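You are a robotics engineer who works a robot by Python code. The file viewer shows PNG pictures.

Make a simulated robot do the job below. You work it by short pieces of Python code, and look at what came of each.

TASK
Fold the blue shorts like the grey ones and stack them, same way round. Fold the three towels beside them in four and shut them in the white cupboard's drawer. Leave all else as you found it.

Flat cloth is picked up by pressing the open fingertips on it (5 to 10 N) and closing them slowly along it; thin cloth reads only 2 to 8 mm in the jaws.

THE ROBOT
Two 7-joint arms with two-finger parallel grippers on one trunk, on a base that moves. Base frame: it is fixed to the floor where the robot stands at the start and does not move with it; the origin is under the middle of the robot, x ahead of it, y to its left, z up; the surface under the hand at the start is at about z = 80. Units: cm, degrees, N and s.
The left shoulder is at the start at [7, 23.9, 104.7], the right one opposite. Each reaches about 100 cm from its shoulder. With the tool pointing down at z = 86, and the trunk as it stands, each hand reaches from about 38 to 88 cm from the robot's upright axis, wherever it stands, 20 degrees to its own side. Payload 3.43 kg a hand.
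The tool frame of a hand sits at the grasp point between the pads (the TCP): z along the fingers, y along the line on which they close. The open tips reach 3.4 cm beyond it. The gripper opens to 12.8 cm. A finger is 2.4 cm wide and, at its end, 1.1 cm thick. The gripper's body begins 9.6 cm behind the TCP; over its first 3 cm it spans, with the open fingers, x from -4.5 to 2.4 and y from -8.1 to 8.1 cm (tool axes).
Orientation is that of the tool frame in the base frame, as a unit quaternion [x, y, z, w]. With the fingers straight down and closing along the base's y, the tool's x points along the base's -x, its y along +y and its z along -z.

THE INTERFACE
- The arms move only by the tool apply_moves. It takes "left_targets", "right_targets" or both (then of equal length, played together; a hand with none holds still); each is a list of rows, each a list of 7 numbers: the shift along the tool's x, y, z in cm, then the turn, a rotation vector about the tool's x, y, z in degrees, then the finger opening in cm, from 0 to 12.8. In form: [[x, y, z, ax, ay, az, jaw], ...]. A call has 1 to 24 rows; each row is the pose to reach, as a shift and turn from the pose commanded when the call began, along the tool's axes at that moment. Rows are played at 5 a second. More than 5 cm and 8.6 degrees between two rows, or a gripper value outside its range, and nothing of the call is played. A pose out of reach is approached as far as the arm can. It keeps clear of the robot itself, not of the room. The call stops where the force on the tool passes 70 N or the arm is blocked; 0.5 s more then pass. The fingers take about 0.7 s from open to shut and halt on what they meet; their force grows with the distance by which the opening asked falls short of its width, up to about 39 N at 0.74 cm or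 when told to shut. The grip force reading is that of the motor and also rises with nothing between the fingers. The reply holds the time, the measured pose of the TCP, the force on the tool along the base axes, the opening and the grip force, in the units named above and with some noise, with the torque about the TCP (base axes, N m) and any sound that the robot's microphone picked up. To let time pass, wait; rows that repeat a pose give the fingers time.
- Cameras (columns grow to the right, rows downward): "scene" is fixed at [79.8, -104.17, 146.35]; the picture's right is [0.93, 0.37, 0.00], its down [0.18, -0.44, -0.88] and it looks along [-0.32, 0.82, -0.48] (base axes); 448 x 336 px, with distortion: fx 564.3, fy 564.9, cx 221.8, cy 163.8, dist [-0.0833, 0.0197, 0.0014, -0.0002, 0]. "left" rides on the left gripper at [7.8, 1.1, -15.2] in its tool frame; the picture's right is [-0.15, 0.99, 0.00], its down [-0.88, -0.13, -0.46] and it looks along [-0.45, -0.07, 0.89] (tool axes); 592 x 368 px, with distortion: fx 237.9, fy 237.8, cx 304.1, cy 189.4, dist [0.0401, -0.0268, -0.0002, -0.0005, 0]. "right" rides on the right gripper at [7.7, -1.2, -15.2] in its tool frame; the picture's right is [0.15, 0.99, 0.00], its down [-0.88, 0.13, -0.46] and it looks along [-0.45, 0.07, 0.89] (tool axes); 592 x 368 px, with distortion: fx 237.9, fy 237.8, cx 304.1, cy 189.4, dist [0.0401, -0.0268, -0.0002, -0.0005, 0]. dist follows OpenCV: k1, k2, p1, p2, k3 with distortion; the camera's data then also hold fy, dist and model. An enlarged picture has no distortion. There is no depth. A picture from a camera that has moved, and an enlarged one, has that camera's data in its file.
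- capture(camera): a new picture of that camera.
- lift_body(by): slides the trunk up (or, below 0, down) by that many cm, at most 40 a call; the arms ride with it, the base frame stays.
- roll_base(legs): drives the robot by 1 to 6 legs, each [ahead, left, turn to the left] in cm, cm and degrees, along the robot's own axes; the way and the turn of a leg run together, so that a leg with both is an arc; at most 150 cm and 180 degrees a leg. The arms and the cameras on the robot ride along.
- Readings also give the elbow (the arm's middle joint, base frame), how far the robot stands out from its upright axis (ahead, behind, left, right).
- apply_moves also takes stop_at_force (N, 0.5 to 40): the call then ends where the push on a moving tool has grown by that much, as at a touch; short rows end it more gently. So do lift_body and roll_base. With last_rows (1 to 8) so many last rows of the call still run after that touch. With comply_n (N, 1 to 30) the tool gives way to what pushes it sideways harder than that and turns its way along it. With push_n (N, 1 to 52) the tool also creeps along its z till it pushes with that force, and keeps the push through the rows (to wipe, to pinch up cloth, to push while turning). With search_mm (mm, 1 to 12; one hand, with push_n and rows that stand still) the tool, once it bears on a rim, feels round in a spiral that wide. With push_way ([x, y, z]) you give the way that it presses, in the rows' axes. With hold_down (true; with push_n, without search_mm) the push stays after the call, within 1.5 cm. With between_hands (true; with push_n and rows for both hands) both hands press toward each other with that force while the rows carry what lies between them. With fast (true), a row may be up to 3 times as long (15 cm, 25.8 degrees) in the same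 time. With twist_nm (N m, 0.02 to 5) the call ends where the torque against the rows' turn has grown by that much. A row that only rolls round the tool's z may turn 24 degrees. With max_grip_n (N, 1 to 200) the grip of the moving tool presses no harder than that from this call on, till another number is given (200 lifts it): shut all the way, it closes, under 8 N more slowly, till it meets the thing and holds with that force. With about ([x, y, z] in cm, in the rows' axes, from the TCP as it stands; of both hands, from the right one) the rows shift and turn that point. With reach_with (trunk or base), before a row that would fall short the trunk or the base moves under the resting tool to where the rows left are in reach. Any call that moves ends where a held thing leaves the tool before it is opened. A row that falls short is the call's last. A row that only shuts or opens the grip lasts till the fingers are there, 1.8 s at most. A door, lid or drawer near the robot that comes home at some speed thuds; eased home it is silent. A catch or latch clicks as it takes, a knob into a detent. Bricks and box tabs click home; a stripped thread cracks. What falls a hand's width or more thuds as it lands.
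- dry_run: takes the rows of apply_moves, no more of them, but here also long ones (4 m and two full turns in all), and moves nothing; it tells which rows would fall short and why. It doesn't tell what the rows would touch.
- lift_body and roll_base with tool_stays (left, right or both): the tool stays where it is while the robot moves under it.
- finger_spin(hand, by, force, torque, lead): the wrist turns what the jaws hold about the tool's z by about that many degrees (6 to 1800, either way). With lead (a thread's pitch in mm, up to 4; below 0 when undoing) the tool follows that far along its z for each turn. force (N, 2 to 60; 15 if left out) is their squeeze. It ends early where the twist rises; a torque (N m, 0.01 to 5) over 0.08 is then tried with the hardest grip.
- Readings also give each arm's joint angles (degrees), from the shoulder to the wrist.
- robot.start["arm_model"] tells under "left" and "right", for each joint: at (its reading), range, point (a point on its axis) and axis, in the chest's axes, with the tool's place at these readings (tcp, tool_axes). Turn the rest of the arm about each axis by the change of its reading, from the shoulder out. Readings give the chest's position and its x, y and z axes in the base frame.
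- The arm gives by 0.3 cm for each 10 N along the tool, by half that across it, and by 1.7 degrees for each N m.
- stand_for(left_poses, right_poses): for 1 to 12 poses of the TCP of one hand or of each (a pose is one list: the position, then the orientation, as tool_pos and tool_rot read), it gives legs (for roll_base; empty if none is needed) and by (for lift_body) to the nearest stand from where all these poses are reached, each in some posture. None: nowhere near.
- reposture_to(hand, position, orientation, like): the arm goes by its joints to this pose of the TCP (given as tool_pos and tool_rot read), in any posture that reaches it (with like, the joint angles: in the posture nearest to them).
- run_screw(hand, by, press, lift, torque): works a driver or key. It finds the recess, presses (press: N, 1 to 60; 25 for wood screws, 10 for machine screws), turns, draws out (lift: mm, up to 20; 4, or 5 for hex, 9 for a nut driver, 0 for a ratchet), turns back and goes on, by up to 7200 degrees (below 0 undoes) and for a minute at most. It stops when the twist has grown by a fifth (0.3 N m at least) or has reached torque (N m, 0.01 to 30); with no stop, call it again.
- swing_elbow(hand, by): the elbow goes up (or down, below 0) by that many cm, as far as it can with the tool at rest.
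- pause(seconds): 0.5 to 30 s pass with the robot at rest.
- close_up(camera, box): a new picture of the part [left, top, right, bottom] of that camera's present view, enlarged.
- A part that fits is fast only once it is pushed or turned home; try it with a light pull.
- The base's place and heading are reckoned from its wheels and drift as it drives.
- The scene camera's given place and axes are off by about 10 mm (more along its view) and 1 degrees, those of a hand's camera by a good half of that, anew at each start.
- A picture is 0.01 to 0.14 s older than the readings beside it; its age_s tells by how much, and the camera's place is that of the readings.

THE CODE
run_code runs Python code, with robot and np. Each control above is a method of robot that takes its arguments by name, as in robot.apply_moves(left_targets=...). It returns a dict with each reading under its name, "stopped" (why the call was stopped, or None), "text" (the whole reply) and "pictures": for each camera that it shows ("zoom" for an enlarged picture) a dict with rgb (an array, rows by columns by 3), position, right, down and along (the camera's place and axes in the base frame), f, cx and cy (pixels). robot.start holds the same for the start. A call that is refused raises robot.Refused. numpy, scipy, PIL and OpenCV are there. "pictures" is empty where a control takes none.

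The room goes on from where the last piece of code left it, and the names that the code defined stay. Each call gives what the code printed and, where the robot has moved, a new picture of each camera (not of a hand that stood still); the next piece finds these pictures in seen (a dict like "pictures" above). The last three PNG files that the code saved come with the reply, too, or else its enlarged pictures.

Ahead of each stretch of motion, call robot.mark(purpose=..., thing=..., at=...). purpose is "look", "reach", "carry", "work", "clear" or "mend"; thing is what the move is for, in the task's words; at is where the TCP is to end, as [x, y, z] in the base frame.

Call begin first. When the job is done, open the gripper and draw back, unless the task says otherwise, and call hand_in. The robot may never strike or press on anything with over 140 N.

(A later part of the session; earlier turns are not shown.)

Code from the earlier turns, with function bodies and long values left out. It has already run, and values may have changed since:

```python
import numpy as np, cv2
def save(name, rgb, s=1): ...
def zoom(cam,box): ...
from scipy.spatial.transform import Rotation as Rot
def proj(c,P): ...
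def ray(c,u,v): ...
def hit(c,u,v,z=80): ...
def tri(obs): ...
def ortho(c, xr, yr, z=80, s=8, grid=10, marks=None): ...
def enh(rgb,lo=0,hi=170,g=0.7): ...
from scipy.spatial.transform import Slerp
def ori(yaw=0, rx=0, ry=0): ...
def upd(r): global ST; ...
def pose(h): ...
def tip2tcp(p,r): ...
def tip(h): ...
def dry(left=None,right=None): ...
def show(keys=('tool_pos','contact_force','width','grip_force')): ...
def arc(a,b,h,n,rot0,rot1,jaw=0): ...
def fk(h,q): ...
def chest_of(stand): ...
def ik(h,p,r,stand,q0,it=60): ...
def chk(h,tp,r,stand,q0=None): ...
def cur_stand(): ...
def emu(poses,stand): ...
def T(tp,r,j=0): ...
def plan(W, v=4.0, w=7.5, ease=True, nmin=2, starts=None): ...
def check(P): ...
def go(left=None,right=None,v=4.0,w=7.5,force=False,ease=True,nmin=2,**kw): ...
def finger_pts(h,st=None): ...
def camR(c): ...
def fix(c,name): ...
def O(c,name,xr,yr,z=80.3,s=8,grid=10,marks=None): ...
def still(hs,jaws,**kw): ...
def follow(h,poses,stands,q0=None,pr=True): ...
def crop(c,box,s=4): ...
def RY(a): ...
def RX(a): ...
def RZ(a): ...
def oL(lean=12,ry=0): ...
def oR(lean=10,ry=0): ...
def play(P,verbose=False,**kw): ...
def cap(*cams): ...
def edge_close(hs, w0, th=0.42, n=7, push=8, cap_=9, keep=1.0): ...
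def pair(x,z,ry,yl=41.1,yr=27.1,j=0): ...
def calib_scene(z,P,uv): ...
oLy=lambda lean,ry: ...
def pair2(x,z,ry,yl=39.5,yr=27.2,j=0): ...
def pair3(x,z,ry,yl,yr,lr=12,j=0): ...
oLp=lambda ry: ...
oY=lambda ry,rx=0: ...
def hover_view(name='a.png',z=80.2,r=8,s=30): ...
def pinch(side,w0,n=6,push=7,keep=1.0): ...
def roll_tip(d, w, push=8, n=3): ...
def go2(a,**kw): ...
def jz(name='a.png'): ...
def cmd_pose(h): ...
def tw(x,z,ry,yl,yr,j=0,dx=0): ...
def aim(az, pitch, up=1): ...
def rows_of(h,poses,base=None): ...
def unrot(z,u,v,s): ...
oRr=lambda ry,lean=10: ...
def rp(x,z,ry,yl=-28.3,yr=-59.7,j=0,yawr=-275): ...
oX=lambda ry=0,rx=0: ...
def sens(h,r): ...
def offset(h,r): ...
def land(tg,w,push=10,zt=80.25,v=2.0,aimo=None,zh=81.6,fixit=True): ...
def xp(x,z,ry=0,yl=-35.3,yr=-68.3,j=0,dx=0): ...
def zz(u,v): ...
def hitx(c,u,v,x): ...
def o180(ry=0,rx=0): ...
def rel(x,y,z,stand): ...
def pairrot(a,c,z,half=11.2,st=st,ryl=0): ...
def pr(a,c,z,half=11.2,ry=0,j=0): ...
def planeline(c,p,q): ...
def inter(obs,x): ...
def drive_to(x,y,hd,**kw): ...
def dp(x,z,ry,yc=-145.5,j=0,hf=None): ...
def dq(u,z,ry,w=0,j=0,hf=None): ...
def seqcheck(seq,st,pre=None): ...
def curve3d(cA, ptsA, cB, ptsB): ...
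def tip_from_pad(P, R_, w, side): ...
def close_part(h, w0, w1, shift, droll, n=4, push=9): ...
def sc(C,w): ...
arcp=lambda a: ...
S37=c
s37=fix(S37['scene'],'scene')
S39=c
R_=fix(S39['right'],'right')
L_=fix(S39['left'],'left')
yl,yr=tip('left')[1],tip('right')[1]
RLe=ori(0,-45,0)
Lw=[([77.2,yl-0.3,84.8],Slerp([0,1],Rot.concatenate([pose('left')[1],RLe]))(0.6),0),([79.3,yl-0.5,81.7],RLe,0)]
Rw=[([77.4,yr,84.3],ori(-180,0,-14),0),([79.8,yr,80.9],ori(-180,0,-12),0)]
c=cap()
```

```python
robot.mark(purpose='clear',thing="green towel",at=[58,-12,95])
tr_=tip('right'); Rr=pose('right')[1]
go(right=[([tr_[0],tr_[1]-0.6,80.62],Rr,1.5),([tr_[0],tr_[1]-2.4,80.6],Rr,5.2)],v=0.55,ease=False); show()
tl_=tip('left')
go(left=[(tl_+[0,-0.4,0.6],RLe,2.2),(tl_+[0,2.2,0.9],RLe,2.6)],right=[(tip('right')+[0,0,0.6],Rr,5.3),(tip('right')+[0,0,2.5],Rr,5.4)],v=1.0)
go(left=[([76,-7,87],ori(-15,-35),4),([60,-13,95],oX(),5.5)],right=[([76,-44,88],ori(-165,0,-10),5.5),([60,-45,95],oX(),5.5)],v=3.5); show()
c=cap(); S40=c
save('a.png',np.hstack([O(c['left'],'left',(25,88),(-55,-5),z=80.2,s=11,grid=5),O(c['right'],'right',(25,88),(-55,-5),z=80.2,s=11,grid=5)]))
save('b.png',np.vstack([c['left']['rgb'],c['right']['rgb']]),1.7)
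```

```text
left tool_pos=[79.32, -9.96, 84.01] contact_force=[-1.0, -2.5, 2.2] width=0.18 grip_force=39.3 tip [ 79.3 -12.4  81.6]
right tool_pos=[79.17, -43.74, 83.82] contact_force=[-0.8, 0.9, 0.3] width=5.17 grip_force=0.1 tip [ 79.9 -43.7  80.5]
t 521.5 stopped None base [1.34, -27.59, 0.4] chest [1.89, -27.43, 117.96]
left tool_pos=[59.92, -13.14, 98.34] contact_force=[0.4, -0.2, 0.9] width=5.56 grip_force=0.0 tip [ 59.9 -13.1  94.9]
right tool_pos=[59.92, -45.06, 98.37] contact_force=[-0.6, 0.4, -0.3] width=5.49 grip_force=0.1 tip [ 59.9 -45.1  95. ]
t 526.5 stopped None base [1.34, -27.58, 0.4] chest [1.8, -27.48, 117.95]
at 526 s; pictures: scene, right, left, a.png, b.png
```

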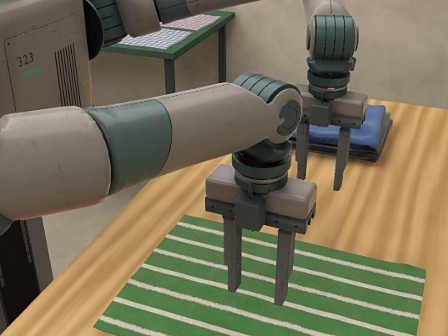

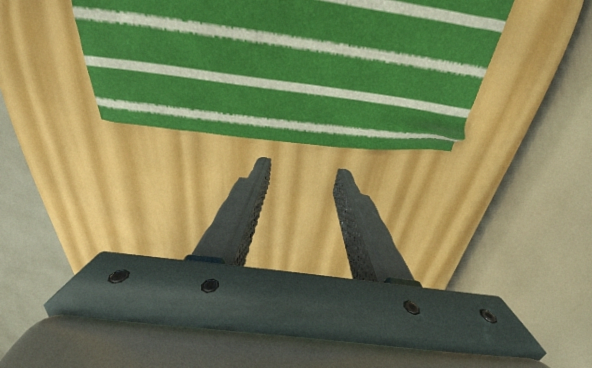

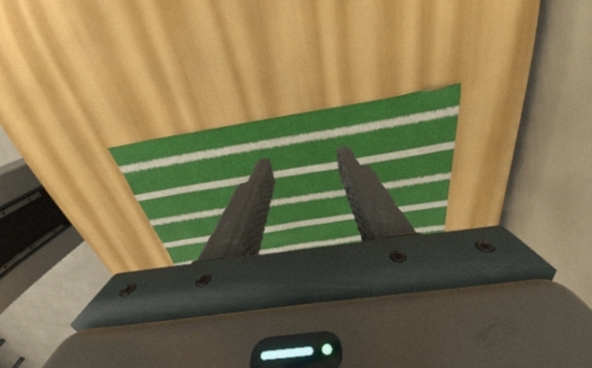

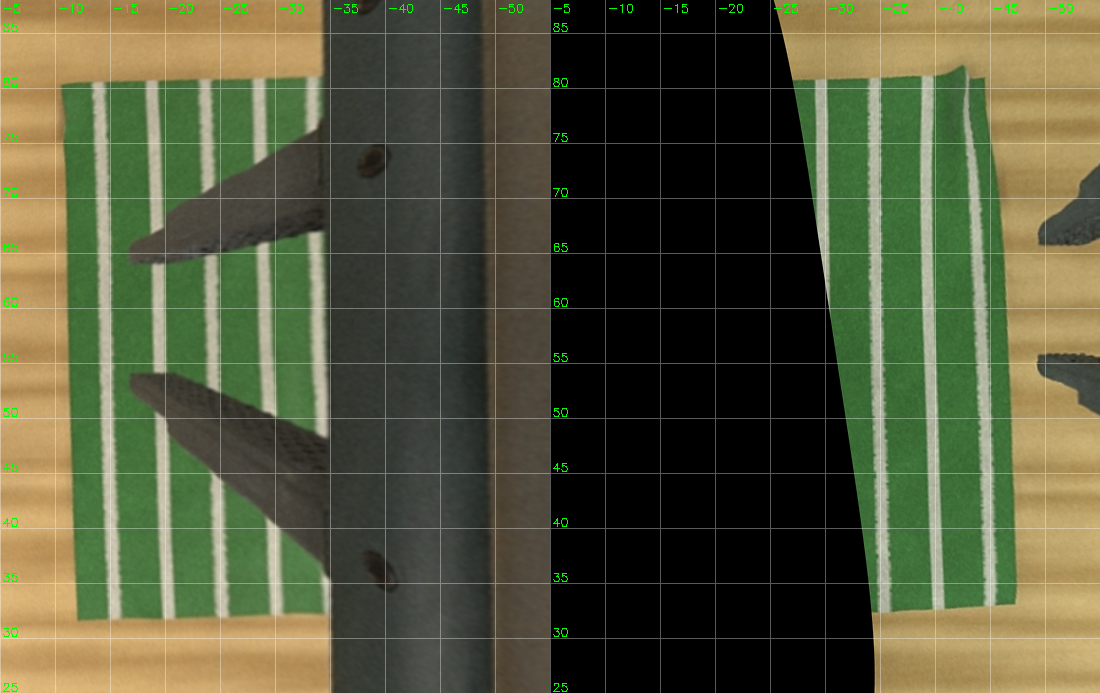

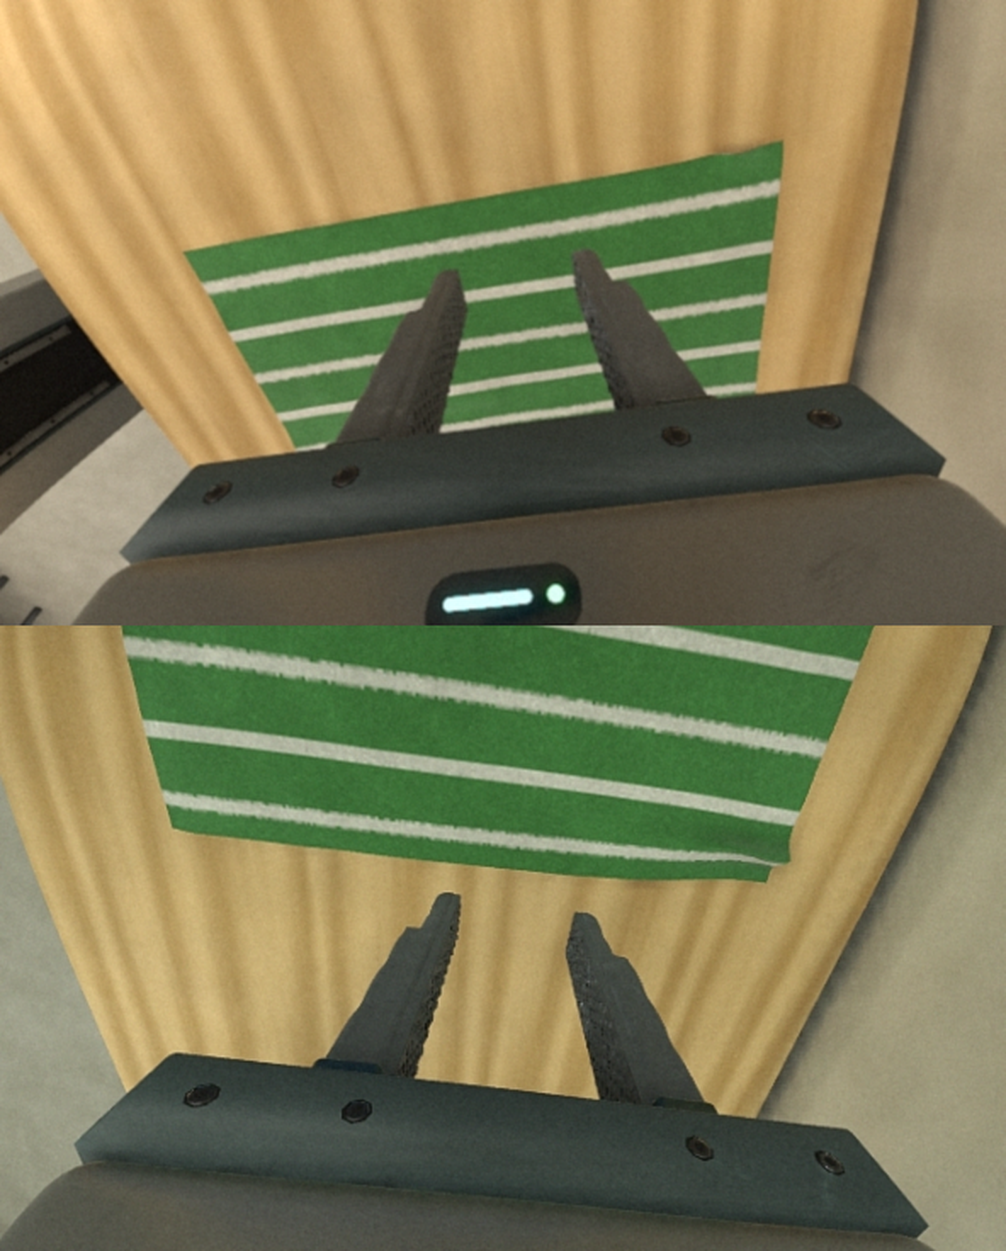

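```python
Rg=ori(-88.3)
robot.mark(purpose='reach',thing='green towel (middle of its long edges)',at=[56.4,-12.5,83.6])
land({'left':((56.4,-12.55),Rg),'right':((57.4,-45.15),Rg)},5.5,zt={'left':80.2,'right':80.1},v=3.0)
jz('a.png')
robot.mark(purpose='work',thing='green towel (pinch for the first fold)',at=[56.4,-12.5,83.6])
pinch({'left':0,'right':0},5.4,n=10,push=10); show(); jz('b.png')
```

```text
['left_mean force: [-0.86, 0.2, 1.29]', 'right_mean force: [-0.8, 0.51, 0.23]']
['left_mean force: [-0.18, 0.43, 8.69]', 'right_mean force: [-0.94, 0.11, 7.77]']
left F 7.4 offset -4.8 of 3.1 tip [ 56.47 -12.54  80.2 ] slope 0.08
right F 7.5 offset -2.3 of 3.1 tip [ 57.37 -45.17  80.08] slope 0.01
left F 8.4 offset -0.3 of 3.1 tip [ 56.52 -12.55  80.21] slope -0.17
right F 9.9 offset -1.4 of 3.1 tip [ 57.37 -45.16  80.08] slope 0.01
left tool_pos=[56.57, -12.56, 83.6] contact_force=[0.3, -1.5, 9.4] width=0.26 grip_force=39.6 tip [ 56.5 -12.6  80.2]
right tool_pos=[57.46, -45.13, 83.47] contact_force=[-0.1, 1.1, 9.6] width=0.26 grip_force=39.8 tip [ 57.5 -45.1  80.1]
t 535.2 stopped None base [1.34, -27.59, 0.4] chest [1.63, -27.47, 117.96]
at 535 s; pictures: scene, right, left, a.png, b.png
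```

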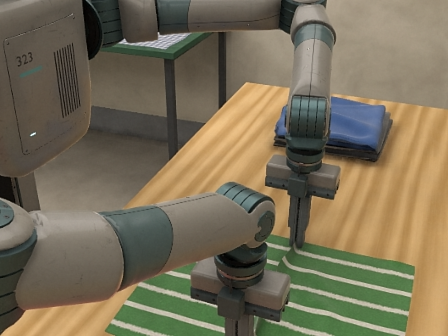

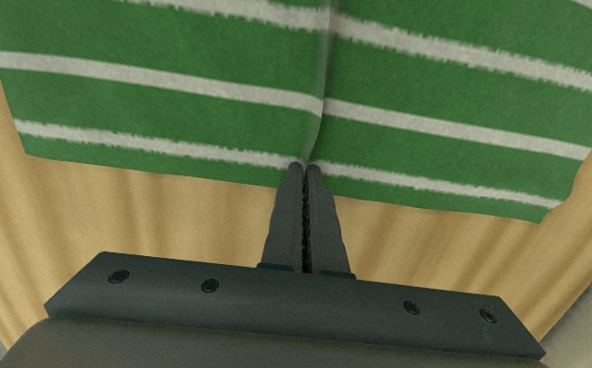

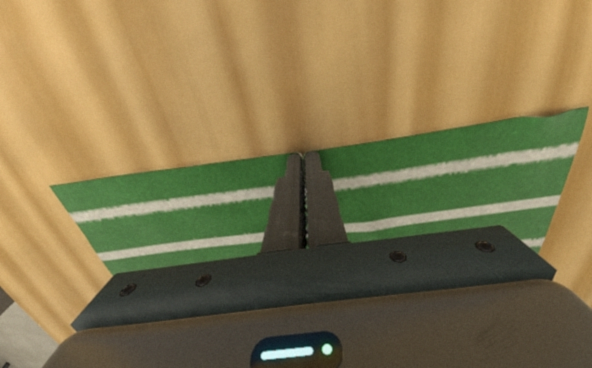

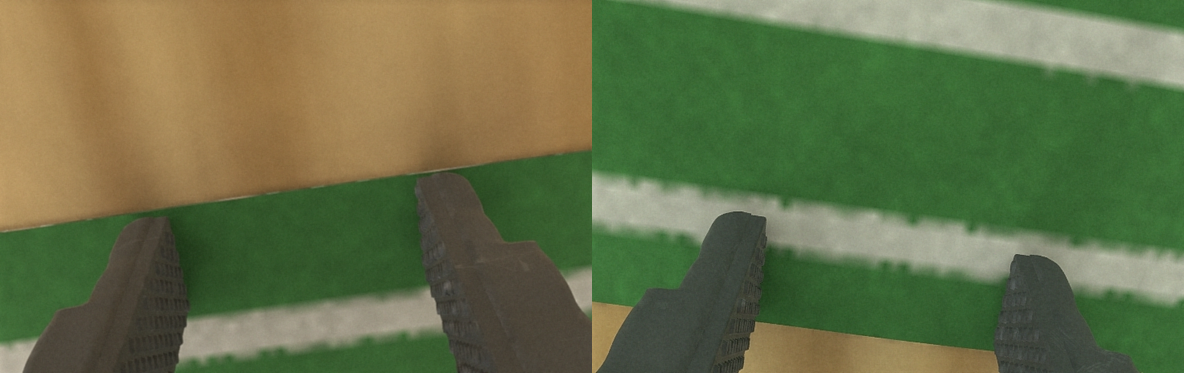

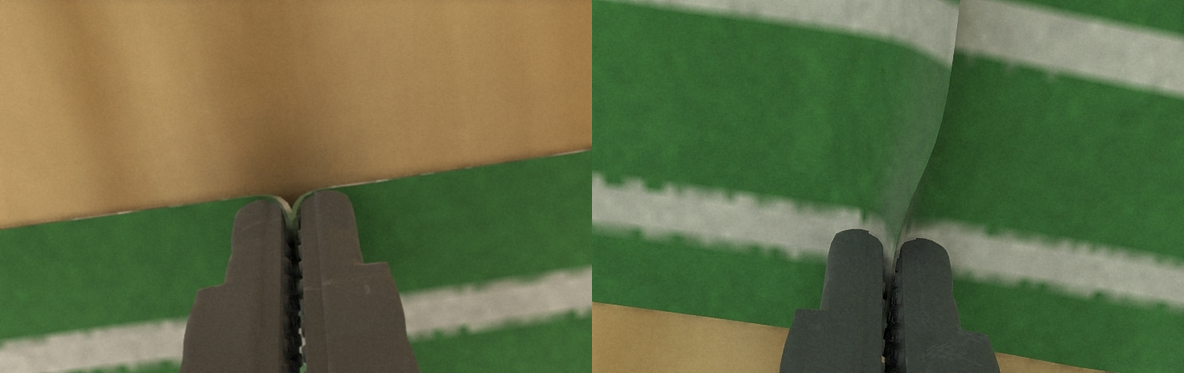

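```python
tl_,tr_=tip('left'),tip('right'); mid=(tl_+tr_)/2; hv=(tl_-tr_)/2; hv[2]=0; ang=np.degrees(np.arctan2(hv[1],hv[0]))-90; print(mid,hv,ang)
Mz=Rot.from_euler('z',ang,degrees=True)
def fq(x,z,ry,j=0,k=1.003):
    c_=np.array([x,mid[1]+(x-mid[0])*np.tan(np.radians(ang)),z]); return (c_+k*hv,Mz*oX(ry),j),(c_-k*hv,Mz*oX(ry),j)
seqA=[fq(mid[0],84,0),fq(mid[0]+0.5,98,0),fq(63,104.5,-5),fq(76,104.5,-14),fq(77,101.3,-16),fq(70,97.5,-20)]
seqB=[fq(60,89.5,-24),fq(52,81.6,-26)]
P=plan({'left':[s[0] for s in seqA+seqB],'right':[s[1] for s in seqA+seqB]}); assert check(P)
robot.mark(purpose='work',thing='green towel (first fold)',at=[51,-12.5,85])
go2(seqA,v=3); show()
c=cap(); save('a.png',zoom('scene',[200,130,448,336])['rgb'],2); save('b.png',np.vstack([c['left']['rgb'],c['right']['rgb']]),1.5)
```

```text
[ 57.00553763 -28.85476838  80.1350884 ] [-0.45920245 16.27035553  0.        ] 1.6166444526575674
left tool_pos=[68.33, -12.2, 100.47] contact_force=[0.2, 0.5, 0.7] width=0.26 grip_force=38.8 tip [ 69.5 -12.1  97.3]
right tool_pos=[69.36, -44.8, 100.37] contact_force=[-0.8, 0.5, -0.4] width=0.23 grip_force=39.0 tip [ 70.5 -44.8  97.2]
t 539.6 stopped None base [1.34, -27.59, 0.4] chest [1.82, -27.46, 117.99]
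at 540 s; pictures: scene, right, left, a.png, b.png
```

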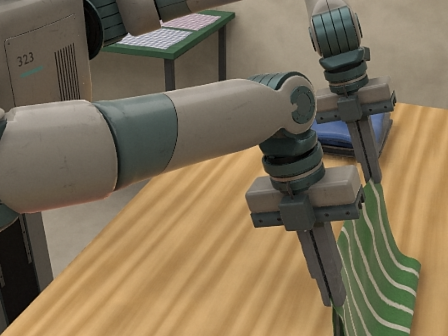

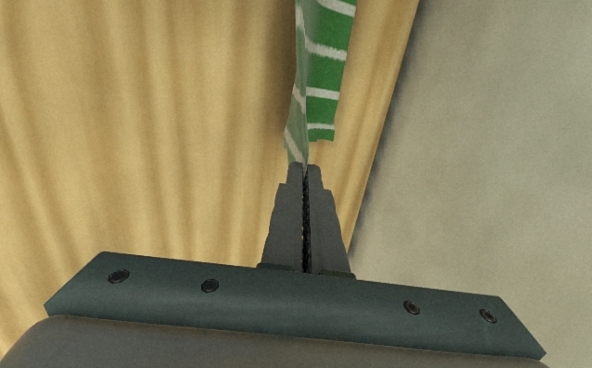

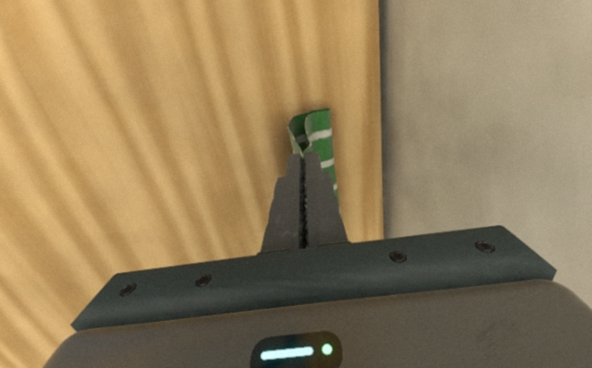

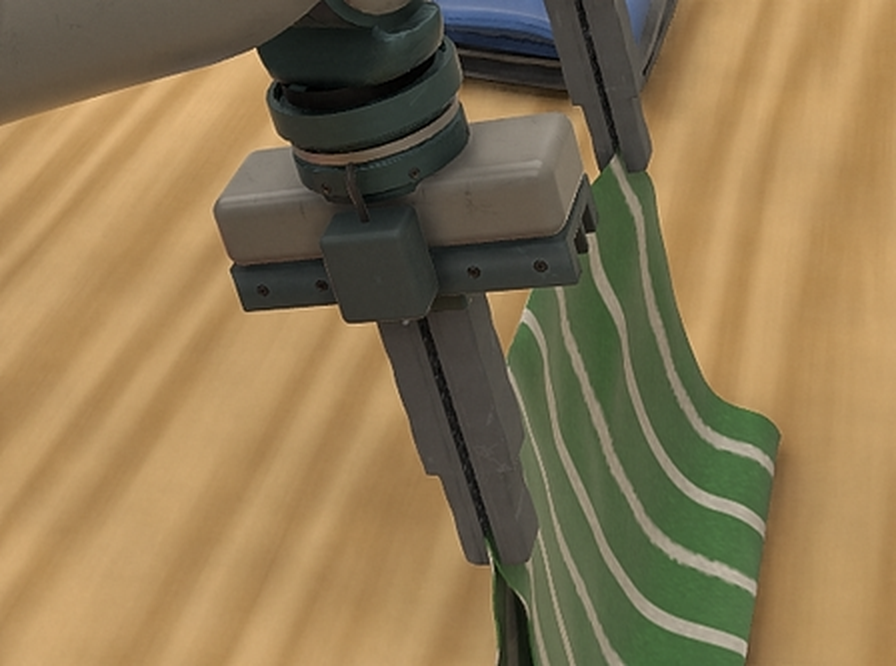

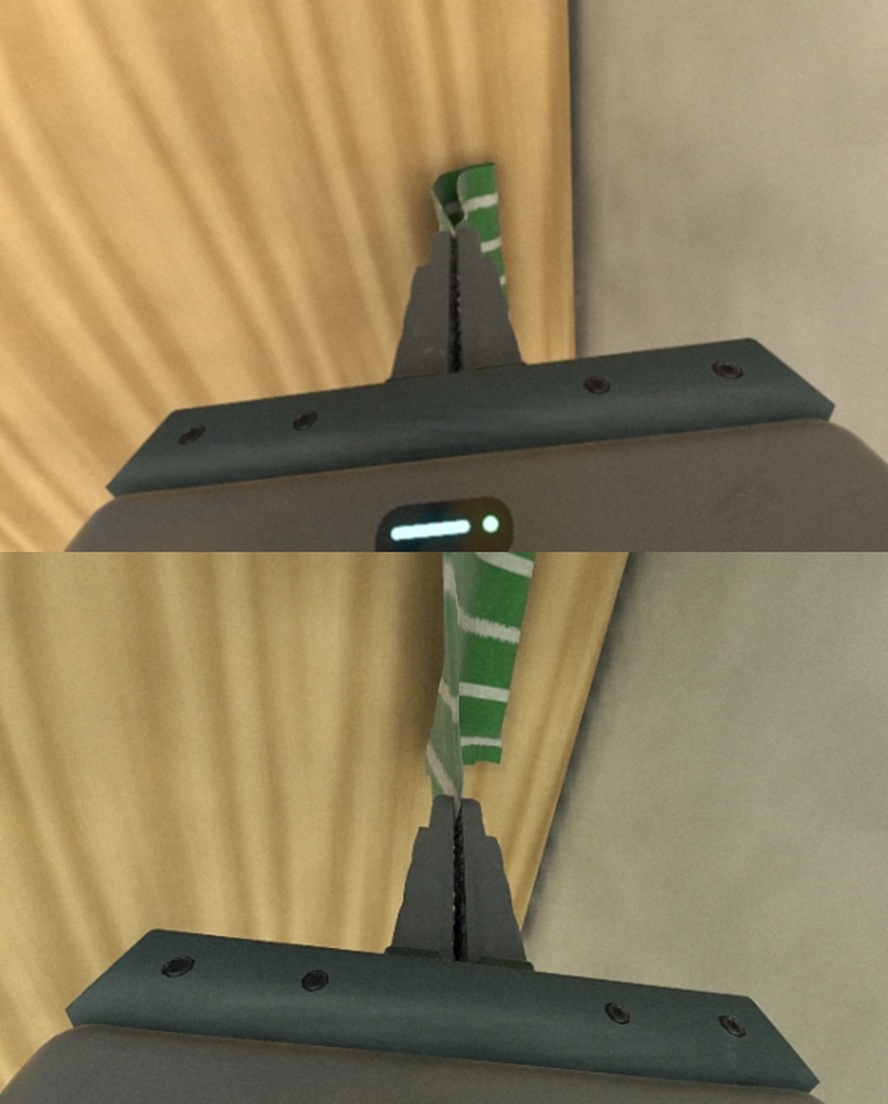

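```python
for xe,rye in[(48,-26),(49,-22),(50,-22),(52,-26)]:
    seqB=[fq(xe+9,89.5,rye+2),fq(xe,81.6,rye)]; seqC=[fq(xe-1.8,85,rye,2.8),fq(xe+1,92,-10,4.5)]
    P=plan({'left':[s[0] for s in seqB+seqC],'right':[s[1] for s in seqB+seqC]})
    if check(P): break
print(xe,rye)
go2(seqB,v=2.5)
robot.mark(purpose='clear',thing='green towel',at=[50,-12.5,96])
still(['left','right'],[1.6,2.8]); go2(seqC,v=3); show()
c=cap(); S41=c
save('a.png',np.hstack([O(c['left'],'left',(40,80),(-52,-6),z=80.25,s=13,grid=5),O(c['right'],'right',(40,80),(-52,-6),z=80.25,s=13,grid=5)]))
save('b.png',zoom('scene',[150,190,400,336])['rgb'],2)
```

```text
DRY: left hand would fall short: row 9 (row 9: joint 4 at its end (1 is at the shoulder); short by 3.9 cm and 1.0 degrees; another posture of the arm reaches the last pose; with reach_with the robot looks for a place from which the rows are in reach)
right hand would fall short: row 8, 9, 10 (row 8: joint 4 at its end (1 is at the shoulder); short by 0.7 cm and 0.0 degrees; another posture of the arm reaches the last pose; with reach_with the robot looks for a place from which the rows are in reach) of 12
DRY: right hand would fall short: row 9 (row 9: joint 4 at its end (1 is at the shoulder); short by 0.8 cm and 0.0 degrees; another posture of the arm reaches the last pose; with reach_with the robot looks for a place from which the rows are in reach) of 12
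50 -22
['left_mean force: [0.09, 0.49, 0.59]', 'right_mean force: [-0.87, 0.08, -0.03]']
left tool_pos=[49.97, -12.77, 95.31] contact_force=[0.2, 0.2, 0.4] width=4.55 grip_force=0.1 tip [ 50.6 -12.8  92. ]
right tool_pos=[50.92, -45.31, 95.32] contact_force=[-1.5, 0.3, -0.4] width=4.52 grip_force=0.1 tip [ 51.5 -45.3  92. ]
t 545.7 stopped None base [1.34, -27.59, 0.4] chest [1.73, -27.47, 117.97]
at 546 s; pictures: scene, right, left, a.png, b.png
```

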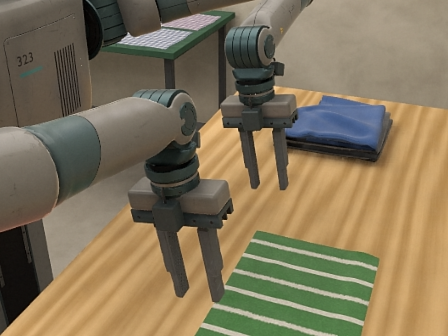

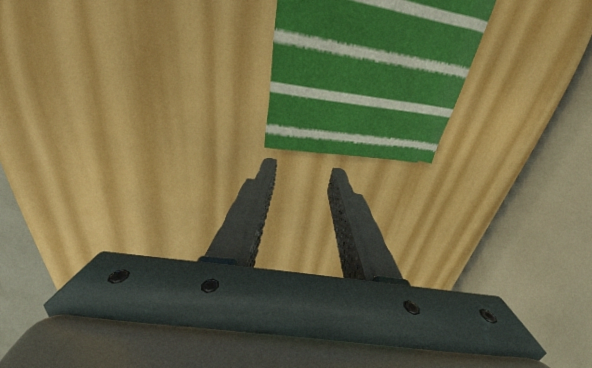

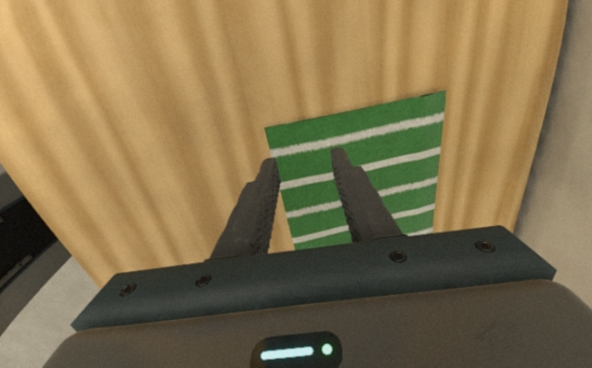

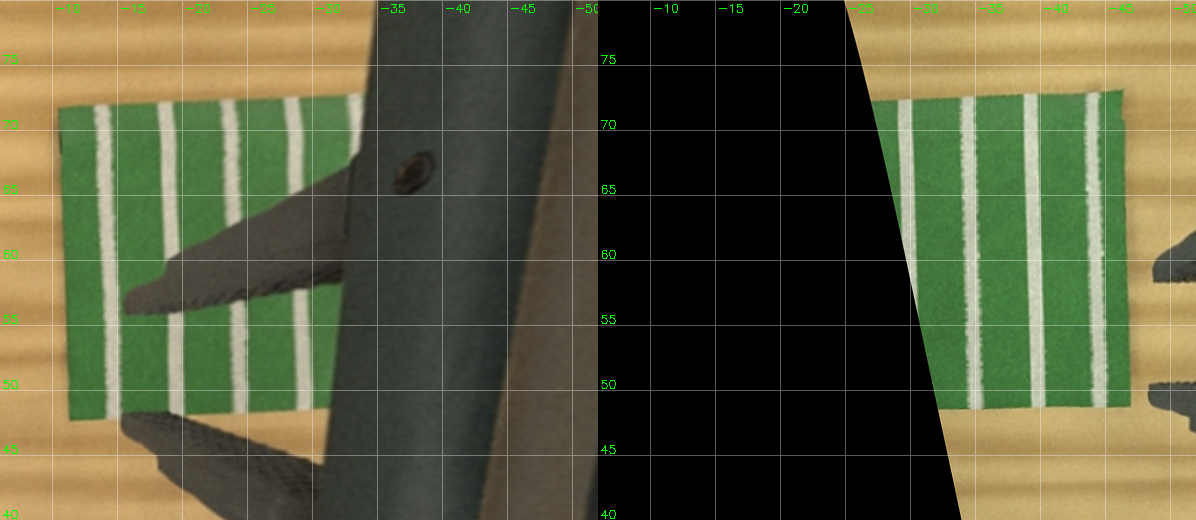

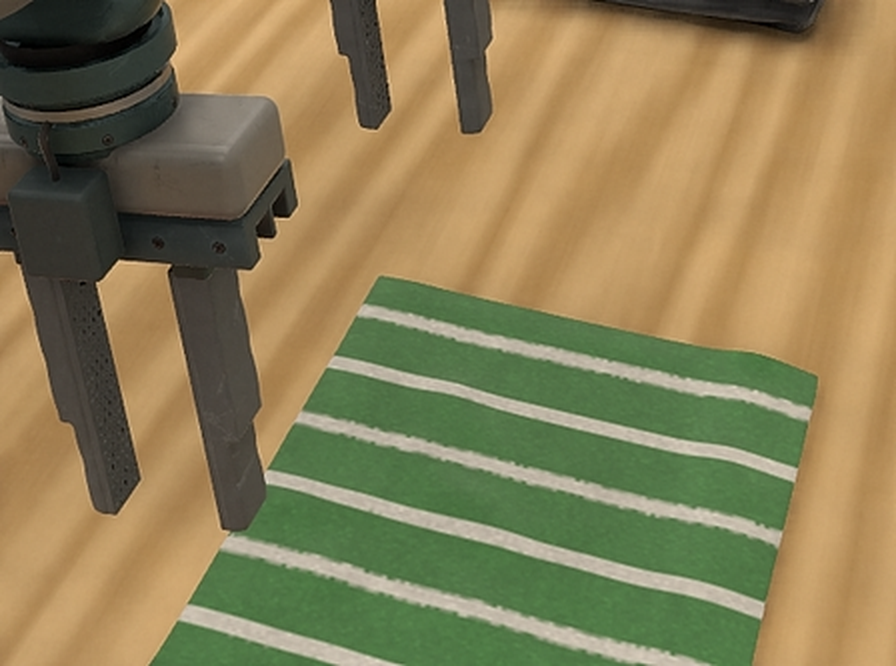

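```python
robot.mark(purpose='reach',thing='green towel (middle of its two long edges)',at=[71.5,-28.5,90])
Rl=ori(-178.4,0,6); Rr=ori(-178.4,0,0)
WL=[([64,-17,98],ori(-130),5.5),([71.5,-28.4,97],Rl,5.5)]; WR=[([50,-40,98],ori(-130),5.5),([50.5,-29.1,97],Rr,5.5)]
go(left=WL,right=WR)
upd(robot.lift_body(by=-8)); show()
c=cap('left','right'); S42=c
save('a.png',np.hstack([O(c['left'],'left',(44,78),(-52,-6),z=80.25,s=13,grid=5),O(c['right'],'right',(44,78),(-52,-6),z=80.25,s=13,grid=5)]))
save('b.png',zoom('left',[224,80,384,180])['rgb'],2)
```

```text
left tool_pos=[71.89, -28.4, 92.45] contact_force=[-0.1, -0.7, 1.7] width=5.54 grip_force=0.0 tip [ 71.5 -28.4  89.1]
right tool_pos=[50.4, -29.12, 92.5] contact_force=[-1.0, 0.4, 0.0] width=5.46 grip_force=0.2 tip [ 50.4 -29.1  89.1]
t 550.7 stopped None base [1.34, -27.59, 0.4] chest [1.78, -27.5, 110.02]
at 551 s; pictures: scene, right, left, a.png, b.png
```

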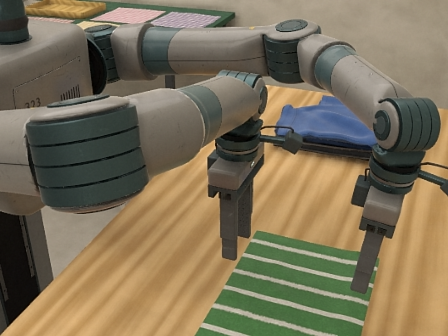

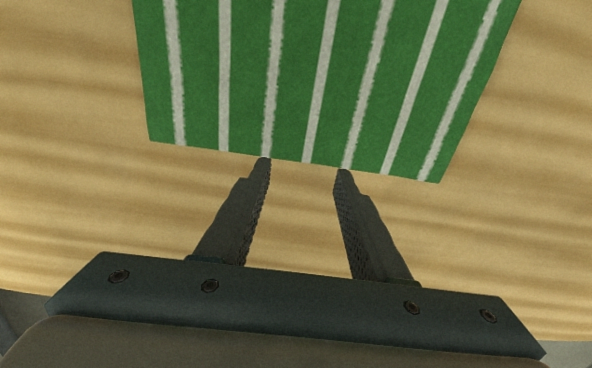

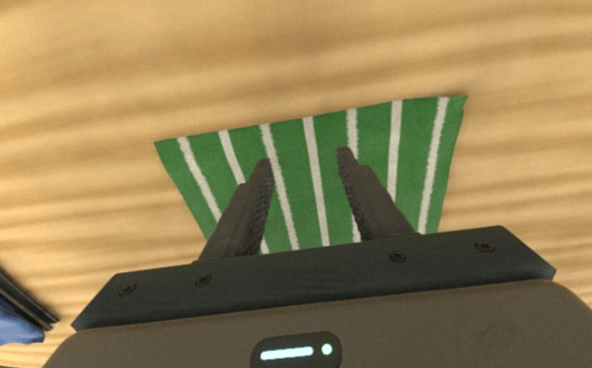

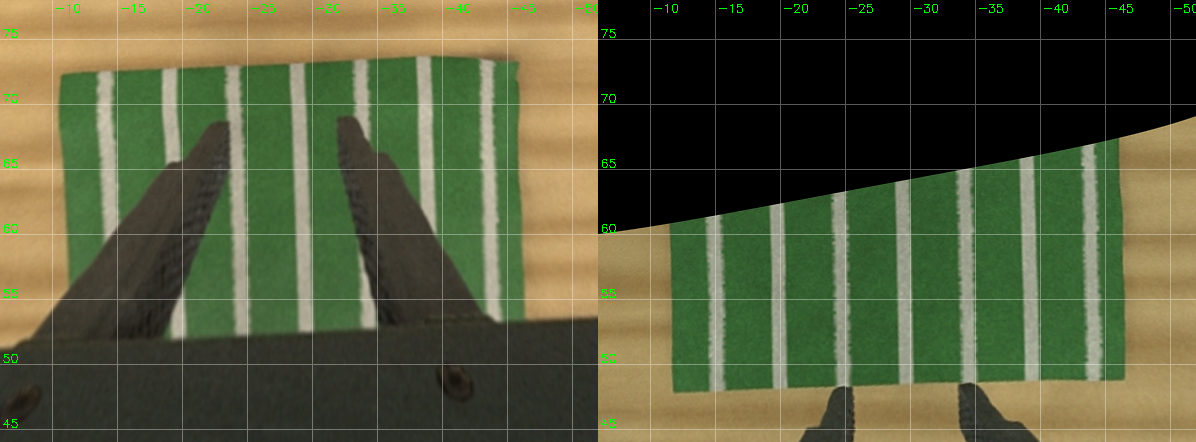

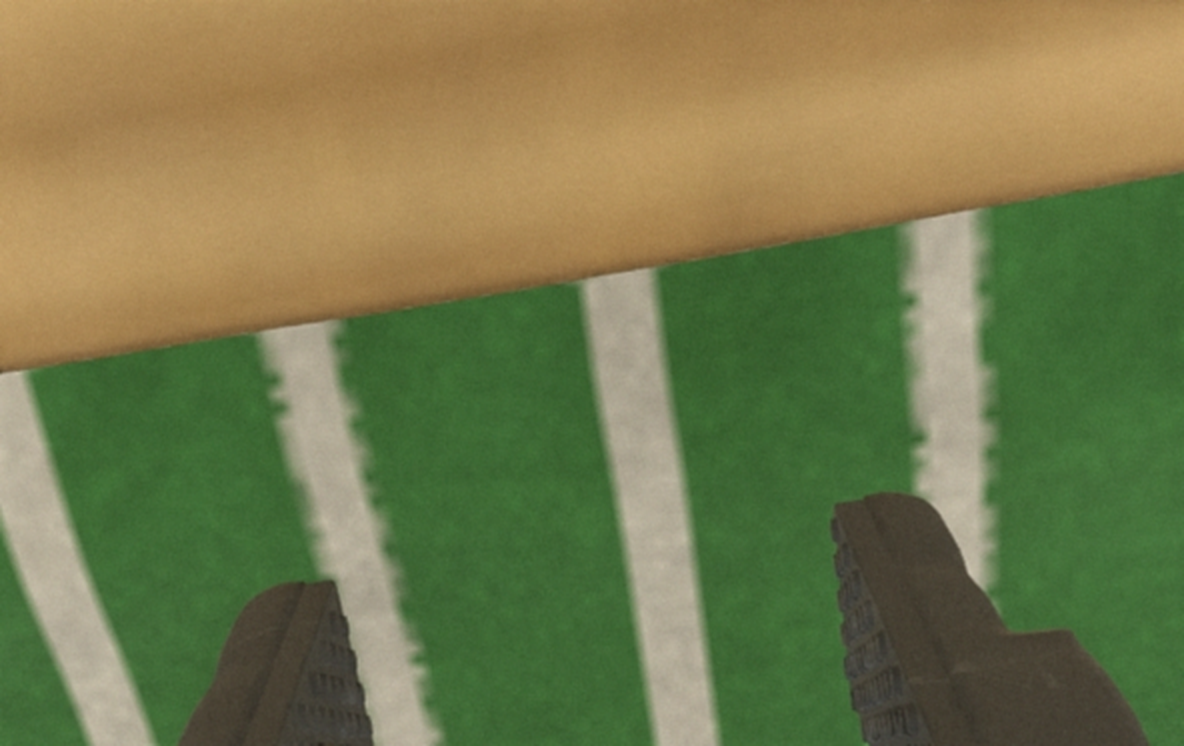

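```python
robot.mark(purpose='work',thing='green towel (bare the lower layer for the second fold)',at=[48.8,-29.2,83.6])
land({'right':((51.0,-29.15),Rr)},5.5,zt=80.3,push=6,v=3.0)
# tool x points to +x here
r=upd(robot.apply_moves(right_targets=[[-2.2*f,0,0,0,0,0,5.5] for f in (0.15,0.35,0.55,0.75,0.9,1,1)],push_n=5)); show()
c=cap('left','right')
save('a.png',np.hstack([O(c['left'],'left',(44,78),(-52,-6),z=80.25,s=13,grid=5),O(c['right'],'right',(44,78),(-52,-6),z=80.25,s=13,grid=5)]))
save('b.png',zoom('left',[224,80,384,180])['rgb'],2)
```

```text
['left_mean force: [-0.15, -0.8, 1.65]', 'right_mean force: [-1.11, 0.34, -0.13]']
['left_mean force: [-0.12, -0.79, 1.58]', 'right_mean force: [-0.2, -0.41, 4.96]']
right F 5.1 offset 2.8 of 3.1 tip [ 51.01 -29.17  80.13] slope 0.12
right F 6.2 offset -0.5 of 3.1 tip [ 51.01 -29.15  80.13] slope 0.35
left tool_pos=[71.91, -28.39, 92.36] contact_force=[-0.2, -1.0, 1.5] width=5.54 grip_force=0.0 tip [ 71.6 -28.4  89. ]
right tool_pos=[48.85, -29.12, 83.54] contact_force=[0.8, 0.5, 4.8] width=5.46 grip_force=0.0 tip [ 48.9 -29.1  80.1]
t 557.5 stopped None base [1.34, -27.58, 0.4] chest [1.78, -27.49, 110.02]
at 558 s; pictures: scene, right, a.png, b.png
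```

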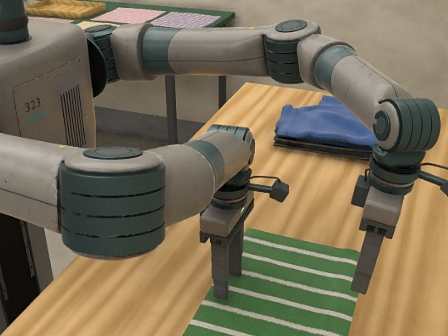

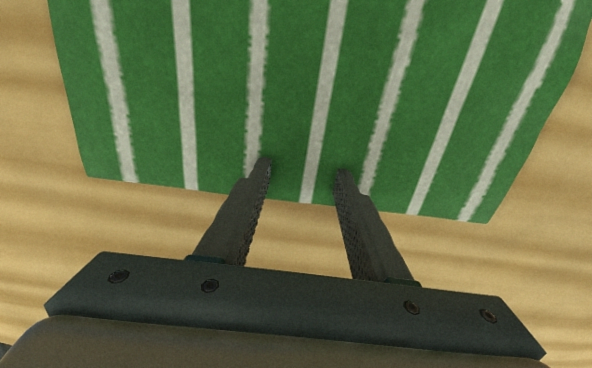

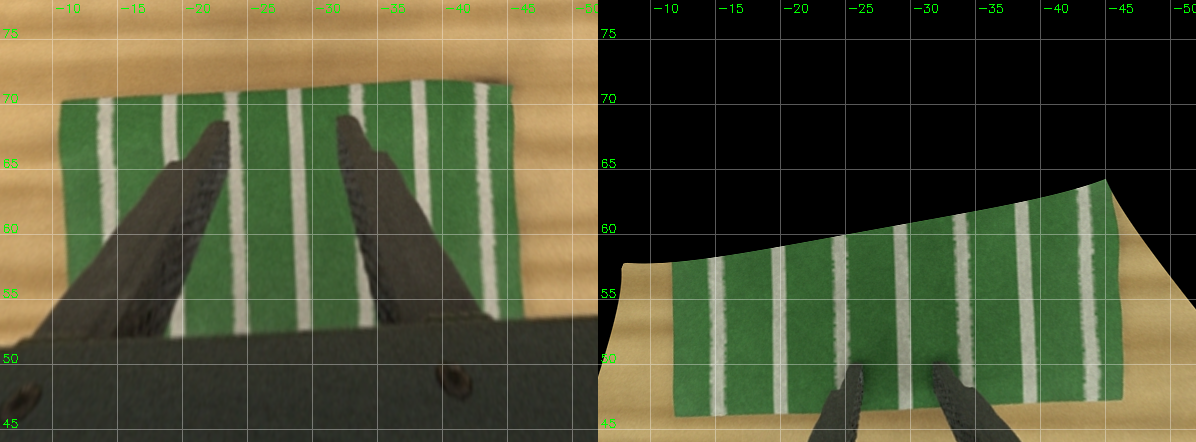

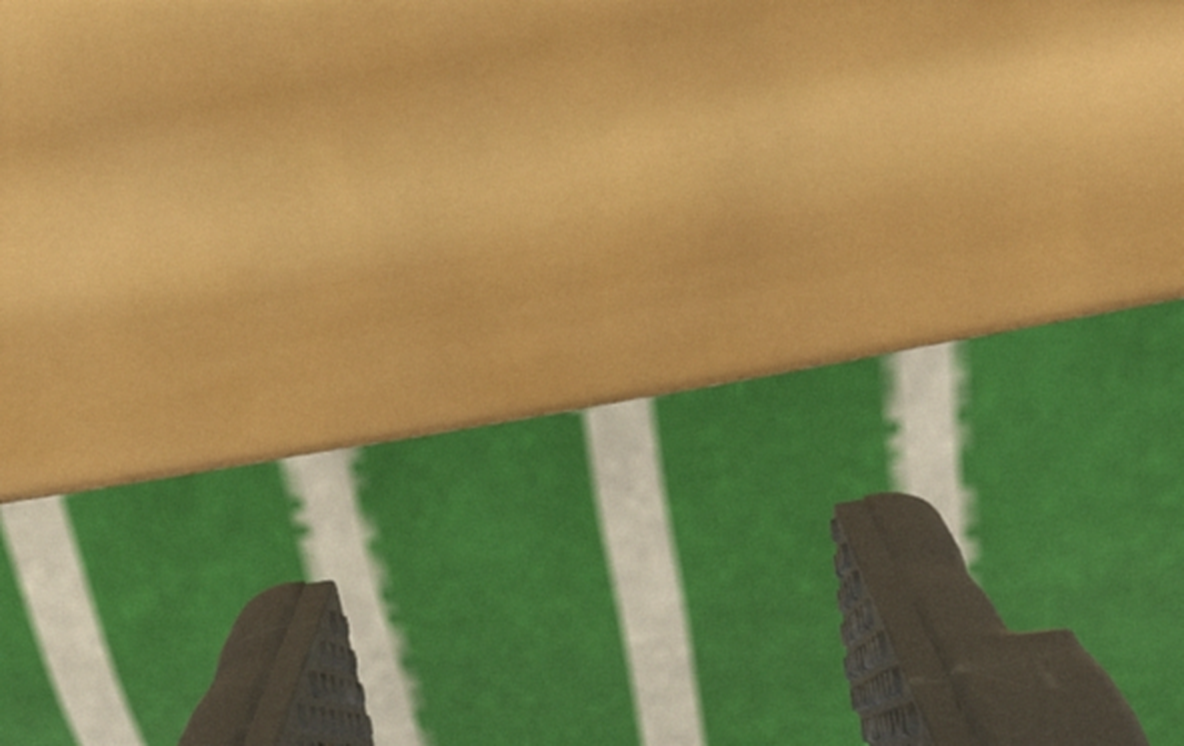

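```python
robot.mark(purpose='reach',thing='green towel (middle of its two long edges)',at=[69.0,-28.85,83.6])
Rl=ori(-177,0,0); Rr=ori(-177,0.3,0)
go(left=[([70.5,-28.6,86],ori(-177.5,0,3),5.5)],right=[(tip('right')+[0,0,1.2],pose('right')[1],5.5)],v=2.5)
land({'left':((69.0,-28.85),Rl),'right':((47.9,-29.95),Rr)},5.5,zt={'left':80.3,'right':80.2},v=2.5)
jz('a.png')
robot.mark(purpose='work',thing='green towel (pinch for the second fold)',at=[69.0,-28.85,83.6])
pinch({'left':0,'right':0},5.4,n=10,push=10); show(); jz('b.png')
```

```text
['left_mean force: [-0.1, -0.53, 1.46]', 'right_mean force: [-0.58, 0.42, -0.49]']
['left_mean force: [0.98, 0.26, 8.43]', 'right_mean force: [-0.65, -1.17, 7.8]']
left F 7.0 offset 1.3 of 3.1 tip [ 68.97 -28.87  80.34] slope 0.00
right F 8.3 offset 2.0 of 3.1 tip [ 47.88 -29.96  80.12] slope 0.00
left F 8.2 offset 2.1 of 3.1 tip [ 68.97 -28.88  80.34] slope -0.00
right F 10.4 offset -0.9 of 3.1 tip [ 47.88 -29.96  80.12] slope 0.22
left F 8.9 offset -1.2 of 3.1 tip [ 68.97 -28.87  80.34] slope 0.34
right F 11.1 offset 0.8 of 3.1 tip [ 47.88 -29.95  80.11] slope 0.23
left tool_pos=[68.95, -28.82, 83.78] contact_force=[-1.4, -1.0, 9.6] width=0.7 grip_force=10.9 tip [ 68.9 -28.8  80.4]
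right tool_pos=[47.87, -29.84, 83.53] contact_force=[0.4, 0.9, 10.7] width=0.75 grip_force=11.6 tip [ 47.9 -29.9  80.1]
t 568.2 stopped None base [1.34, -27.58, 0.4] chest [1.62, -27.46, 110.0]
at 568 s; pictures: scene, right, left, a.png, b.png
```

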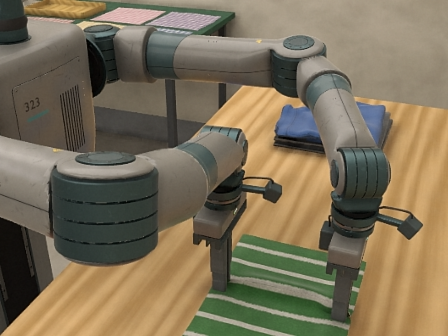

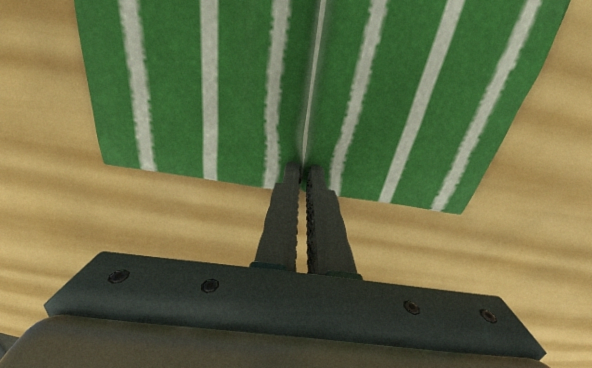

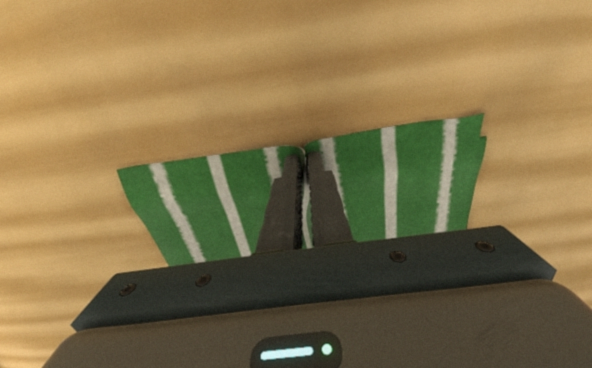

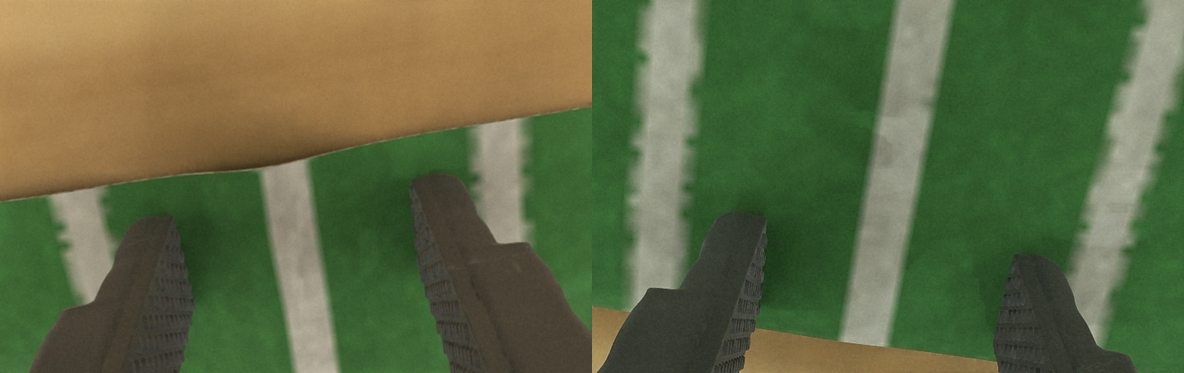

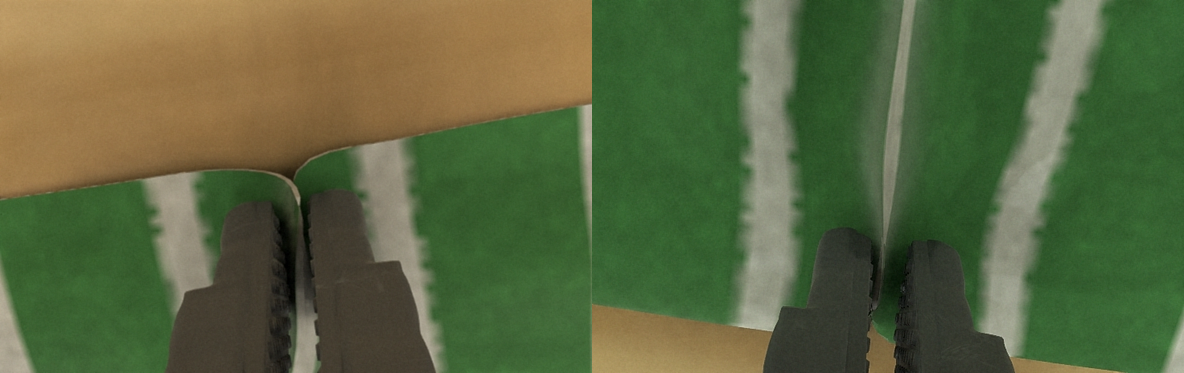

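```python
L_=fix(cap('left')['left'],'left'); print(hit(L_,483,113,80.3),hit(L_,486,137,80.2))
robot.mark(purpose='work',thing='green towel (second fold)',at=[69,-29,104])
mid=(tip('left')+tip('right'))/2; hf=np.linalg.norm((tip('left')-tip('right'))[:2])/2; print(mid,hf)
go2([pr(3,mid,83,hf),pr(3,mid,91,hf)],v=2.5); show()
c=cap(); save('a.png',zoom('scene',[180,190,400,336])['rgb'],2); jz('b.png')
```

```text
[ 71.87022932 -42.63280037  80.3       ] [ 69.91156232 -43.40248542  80.2       ]
[ 58.40030901 -29.35063186  80.25509854] 10.541960617161175
left tool_pos=[68.9, -28.8, 94.27] contact_force=[-0.6, -0.3, 0.8] width=0.65 grip_force=9.0 tip [ 68.9 -28.8  90.9]
right tool_pos=[47.87, -29.95, 94.33] contact_force=[-0.6, 0.2, -0.9] width=0.21 grip_force=39.0 tip [ 47.9 -30.   90.9]
t 569.9 stopped None base [1.34, -27.59, 0.4] chest [1.76, -27.49, 110.09]
at 570 s; pictures: scene, right, left, a.png, b.png
```

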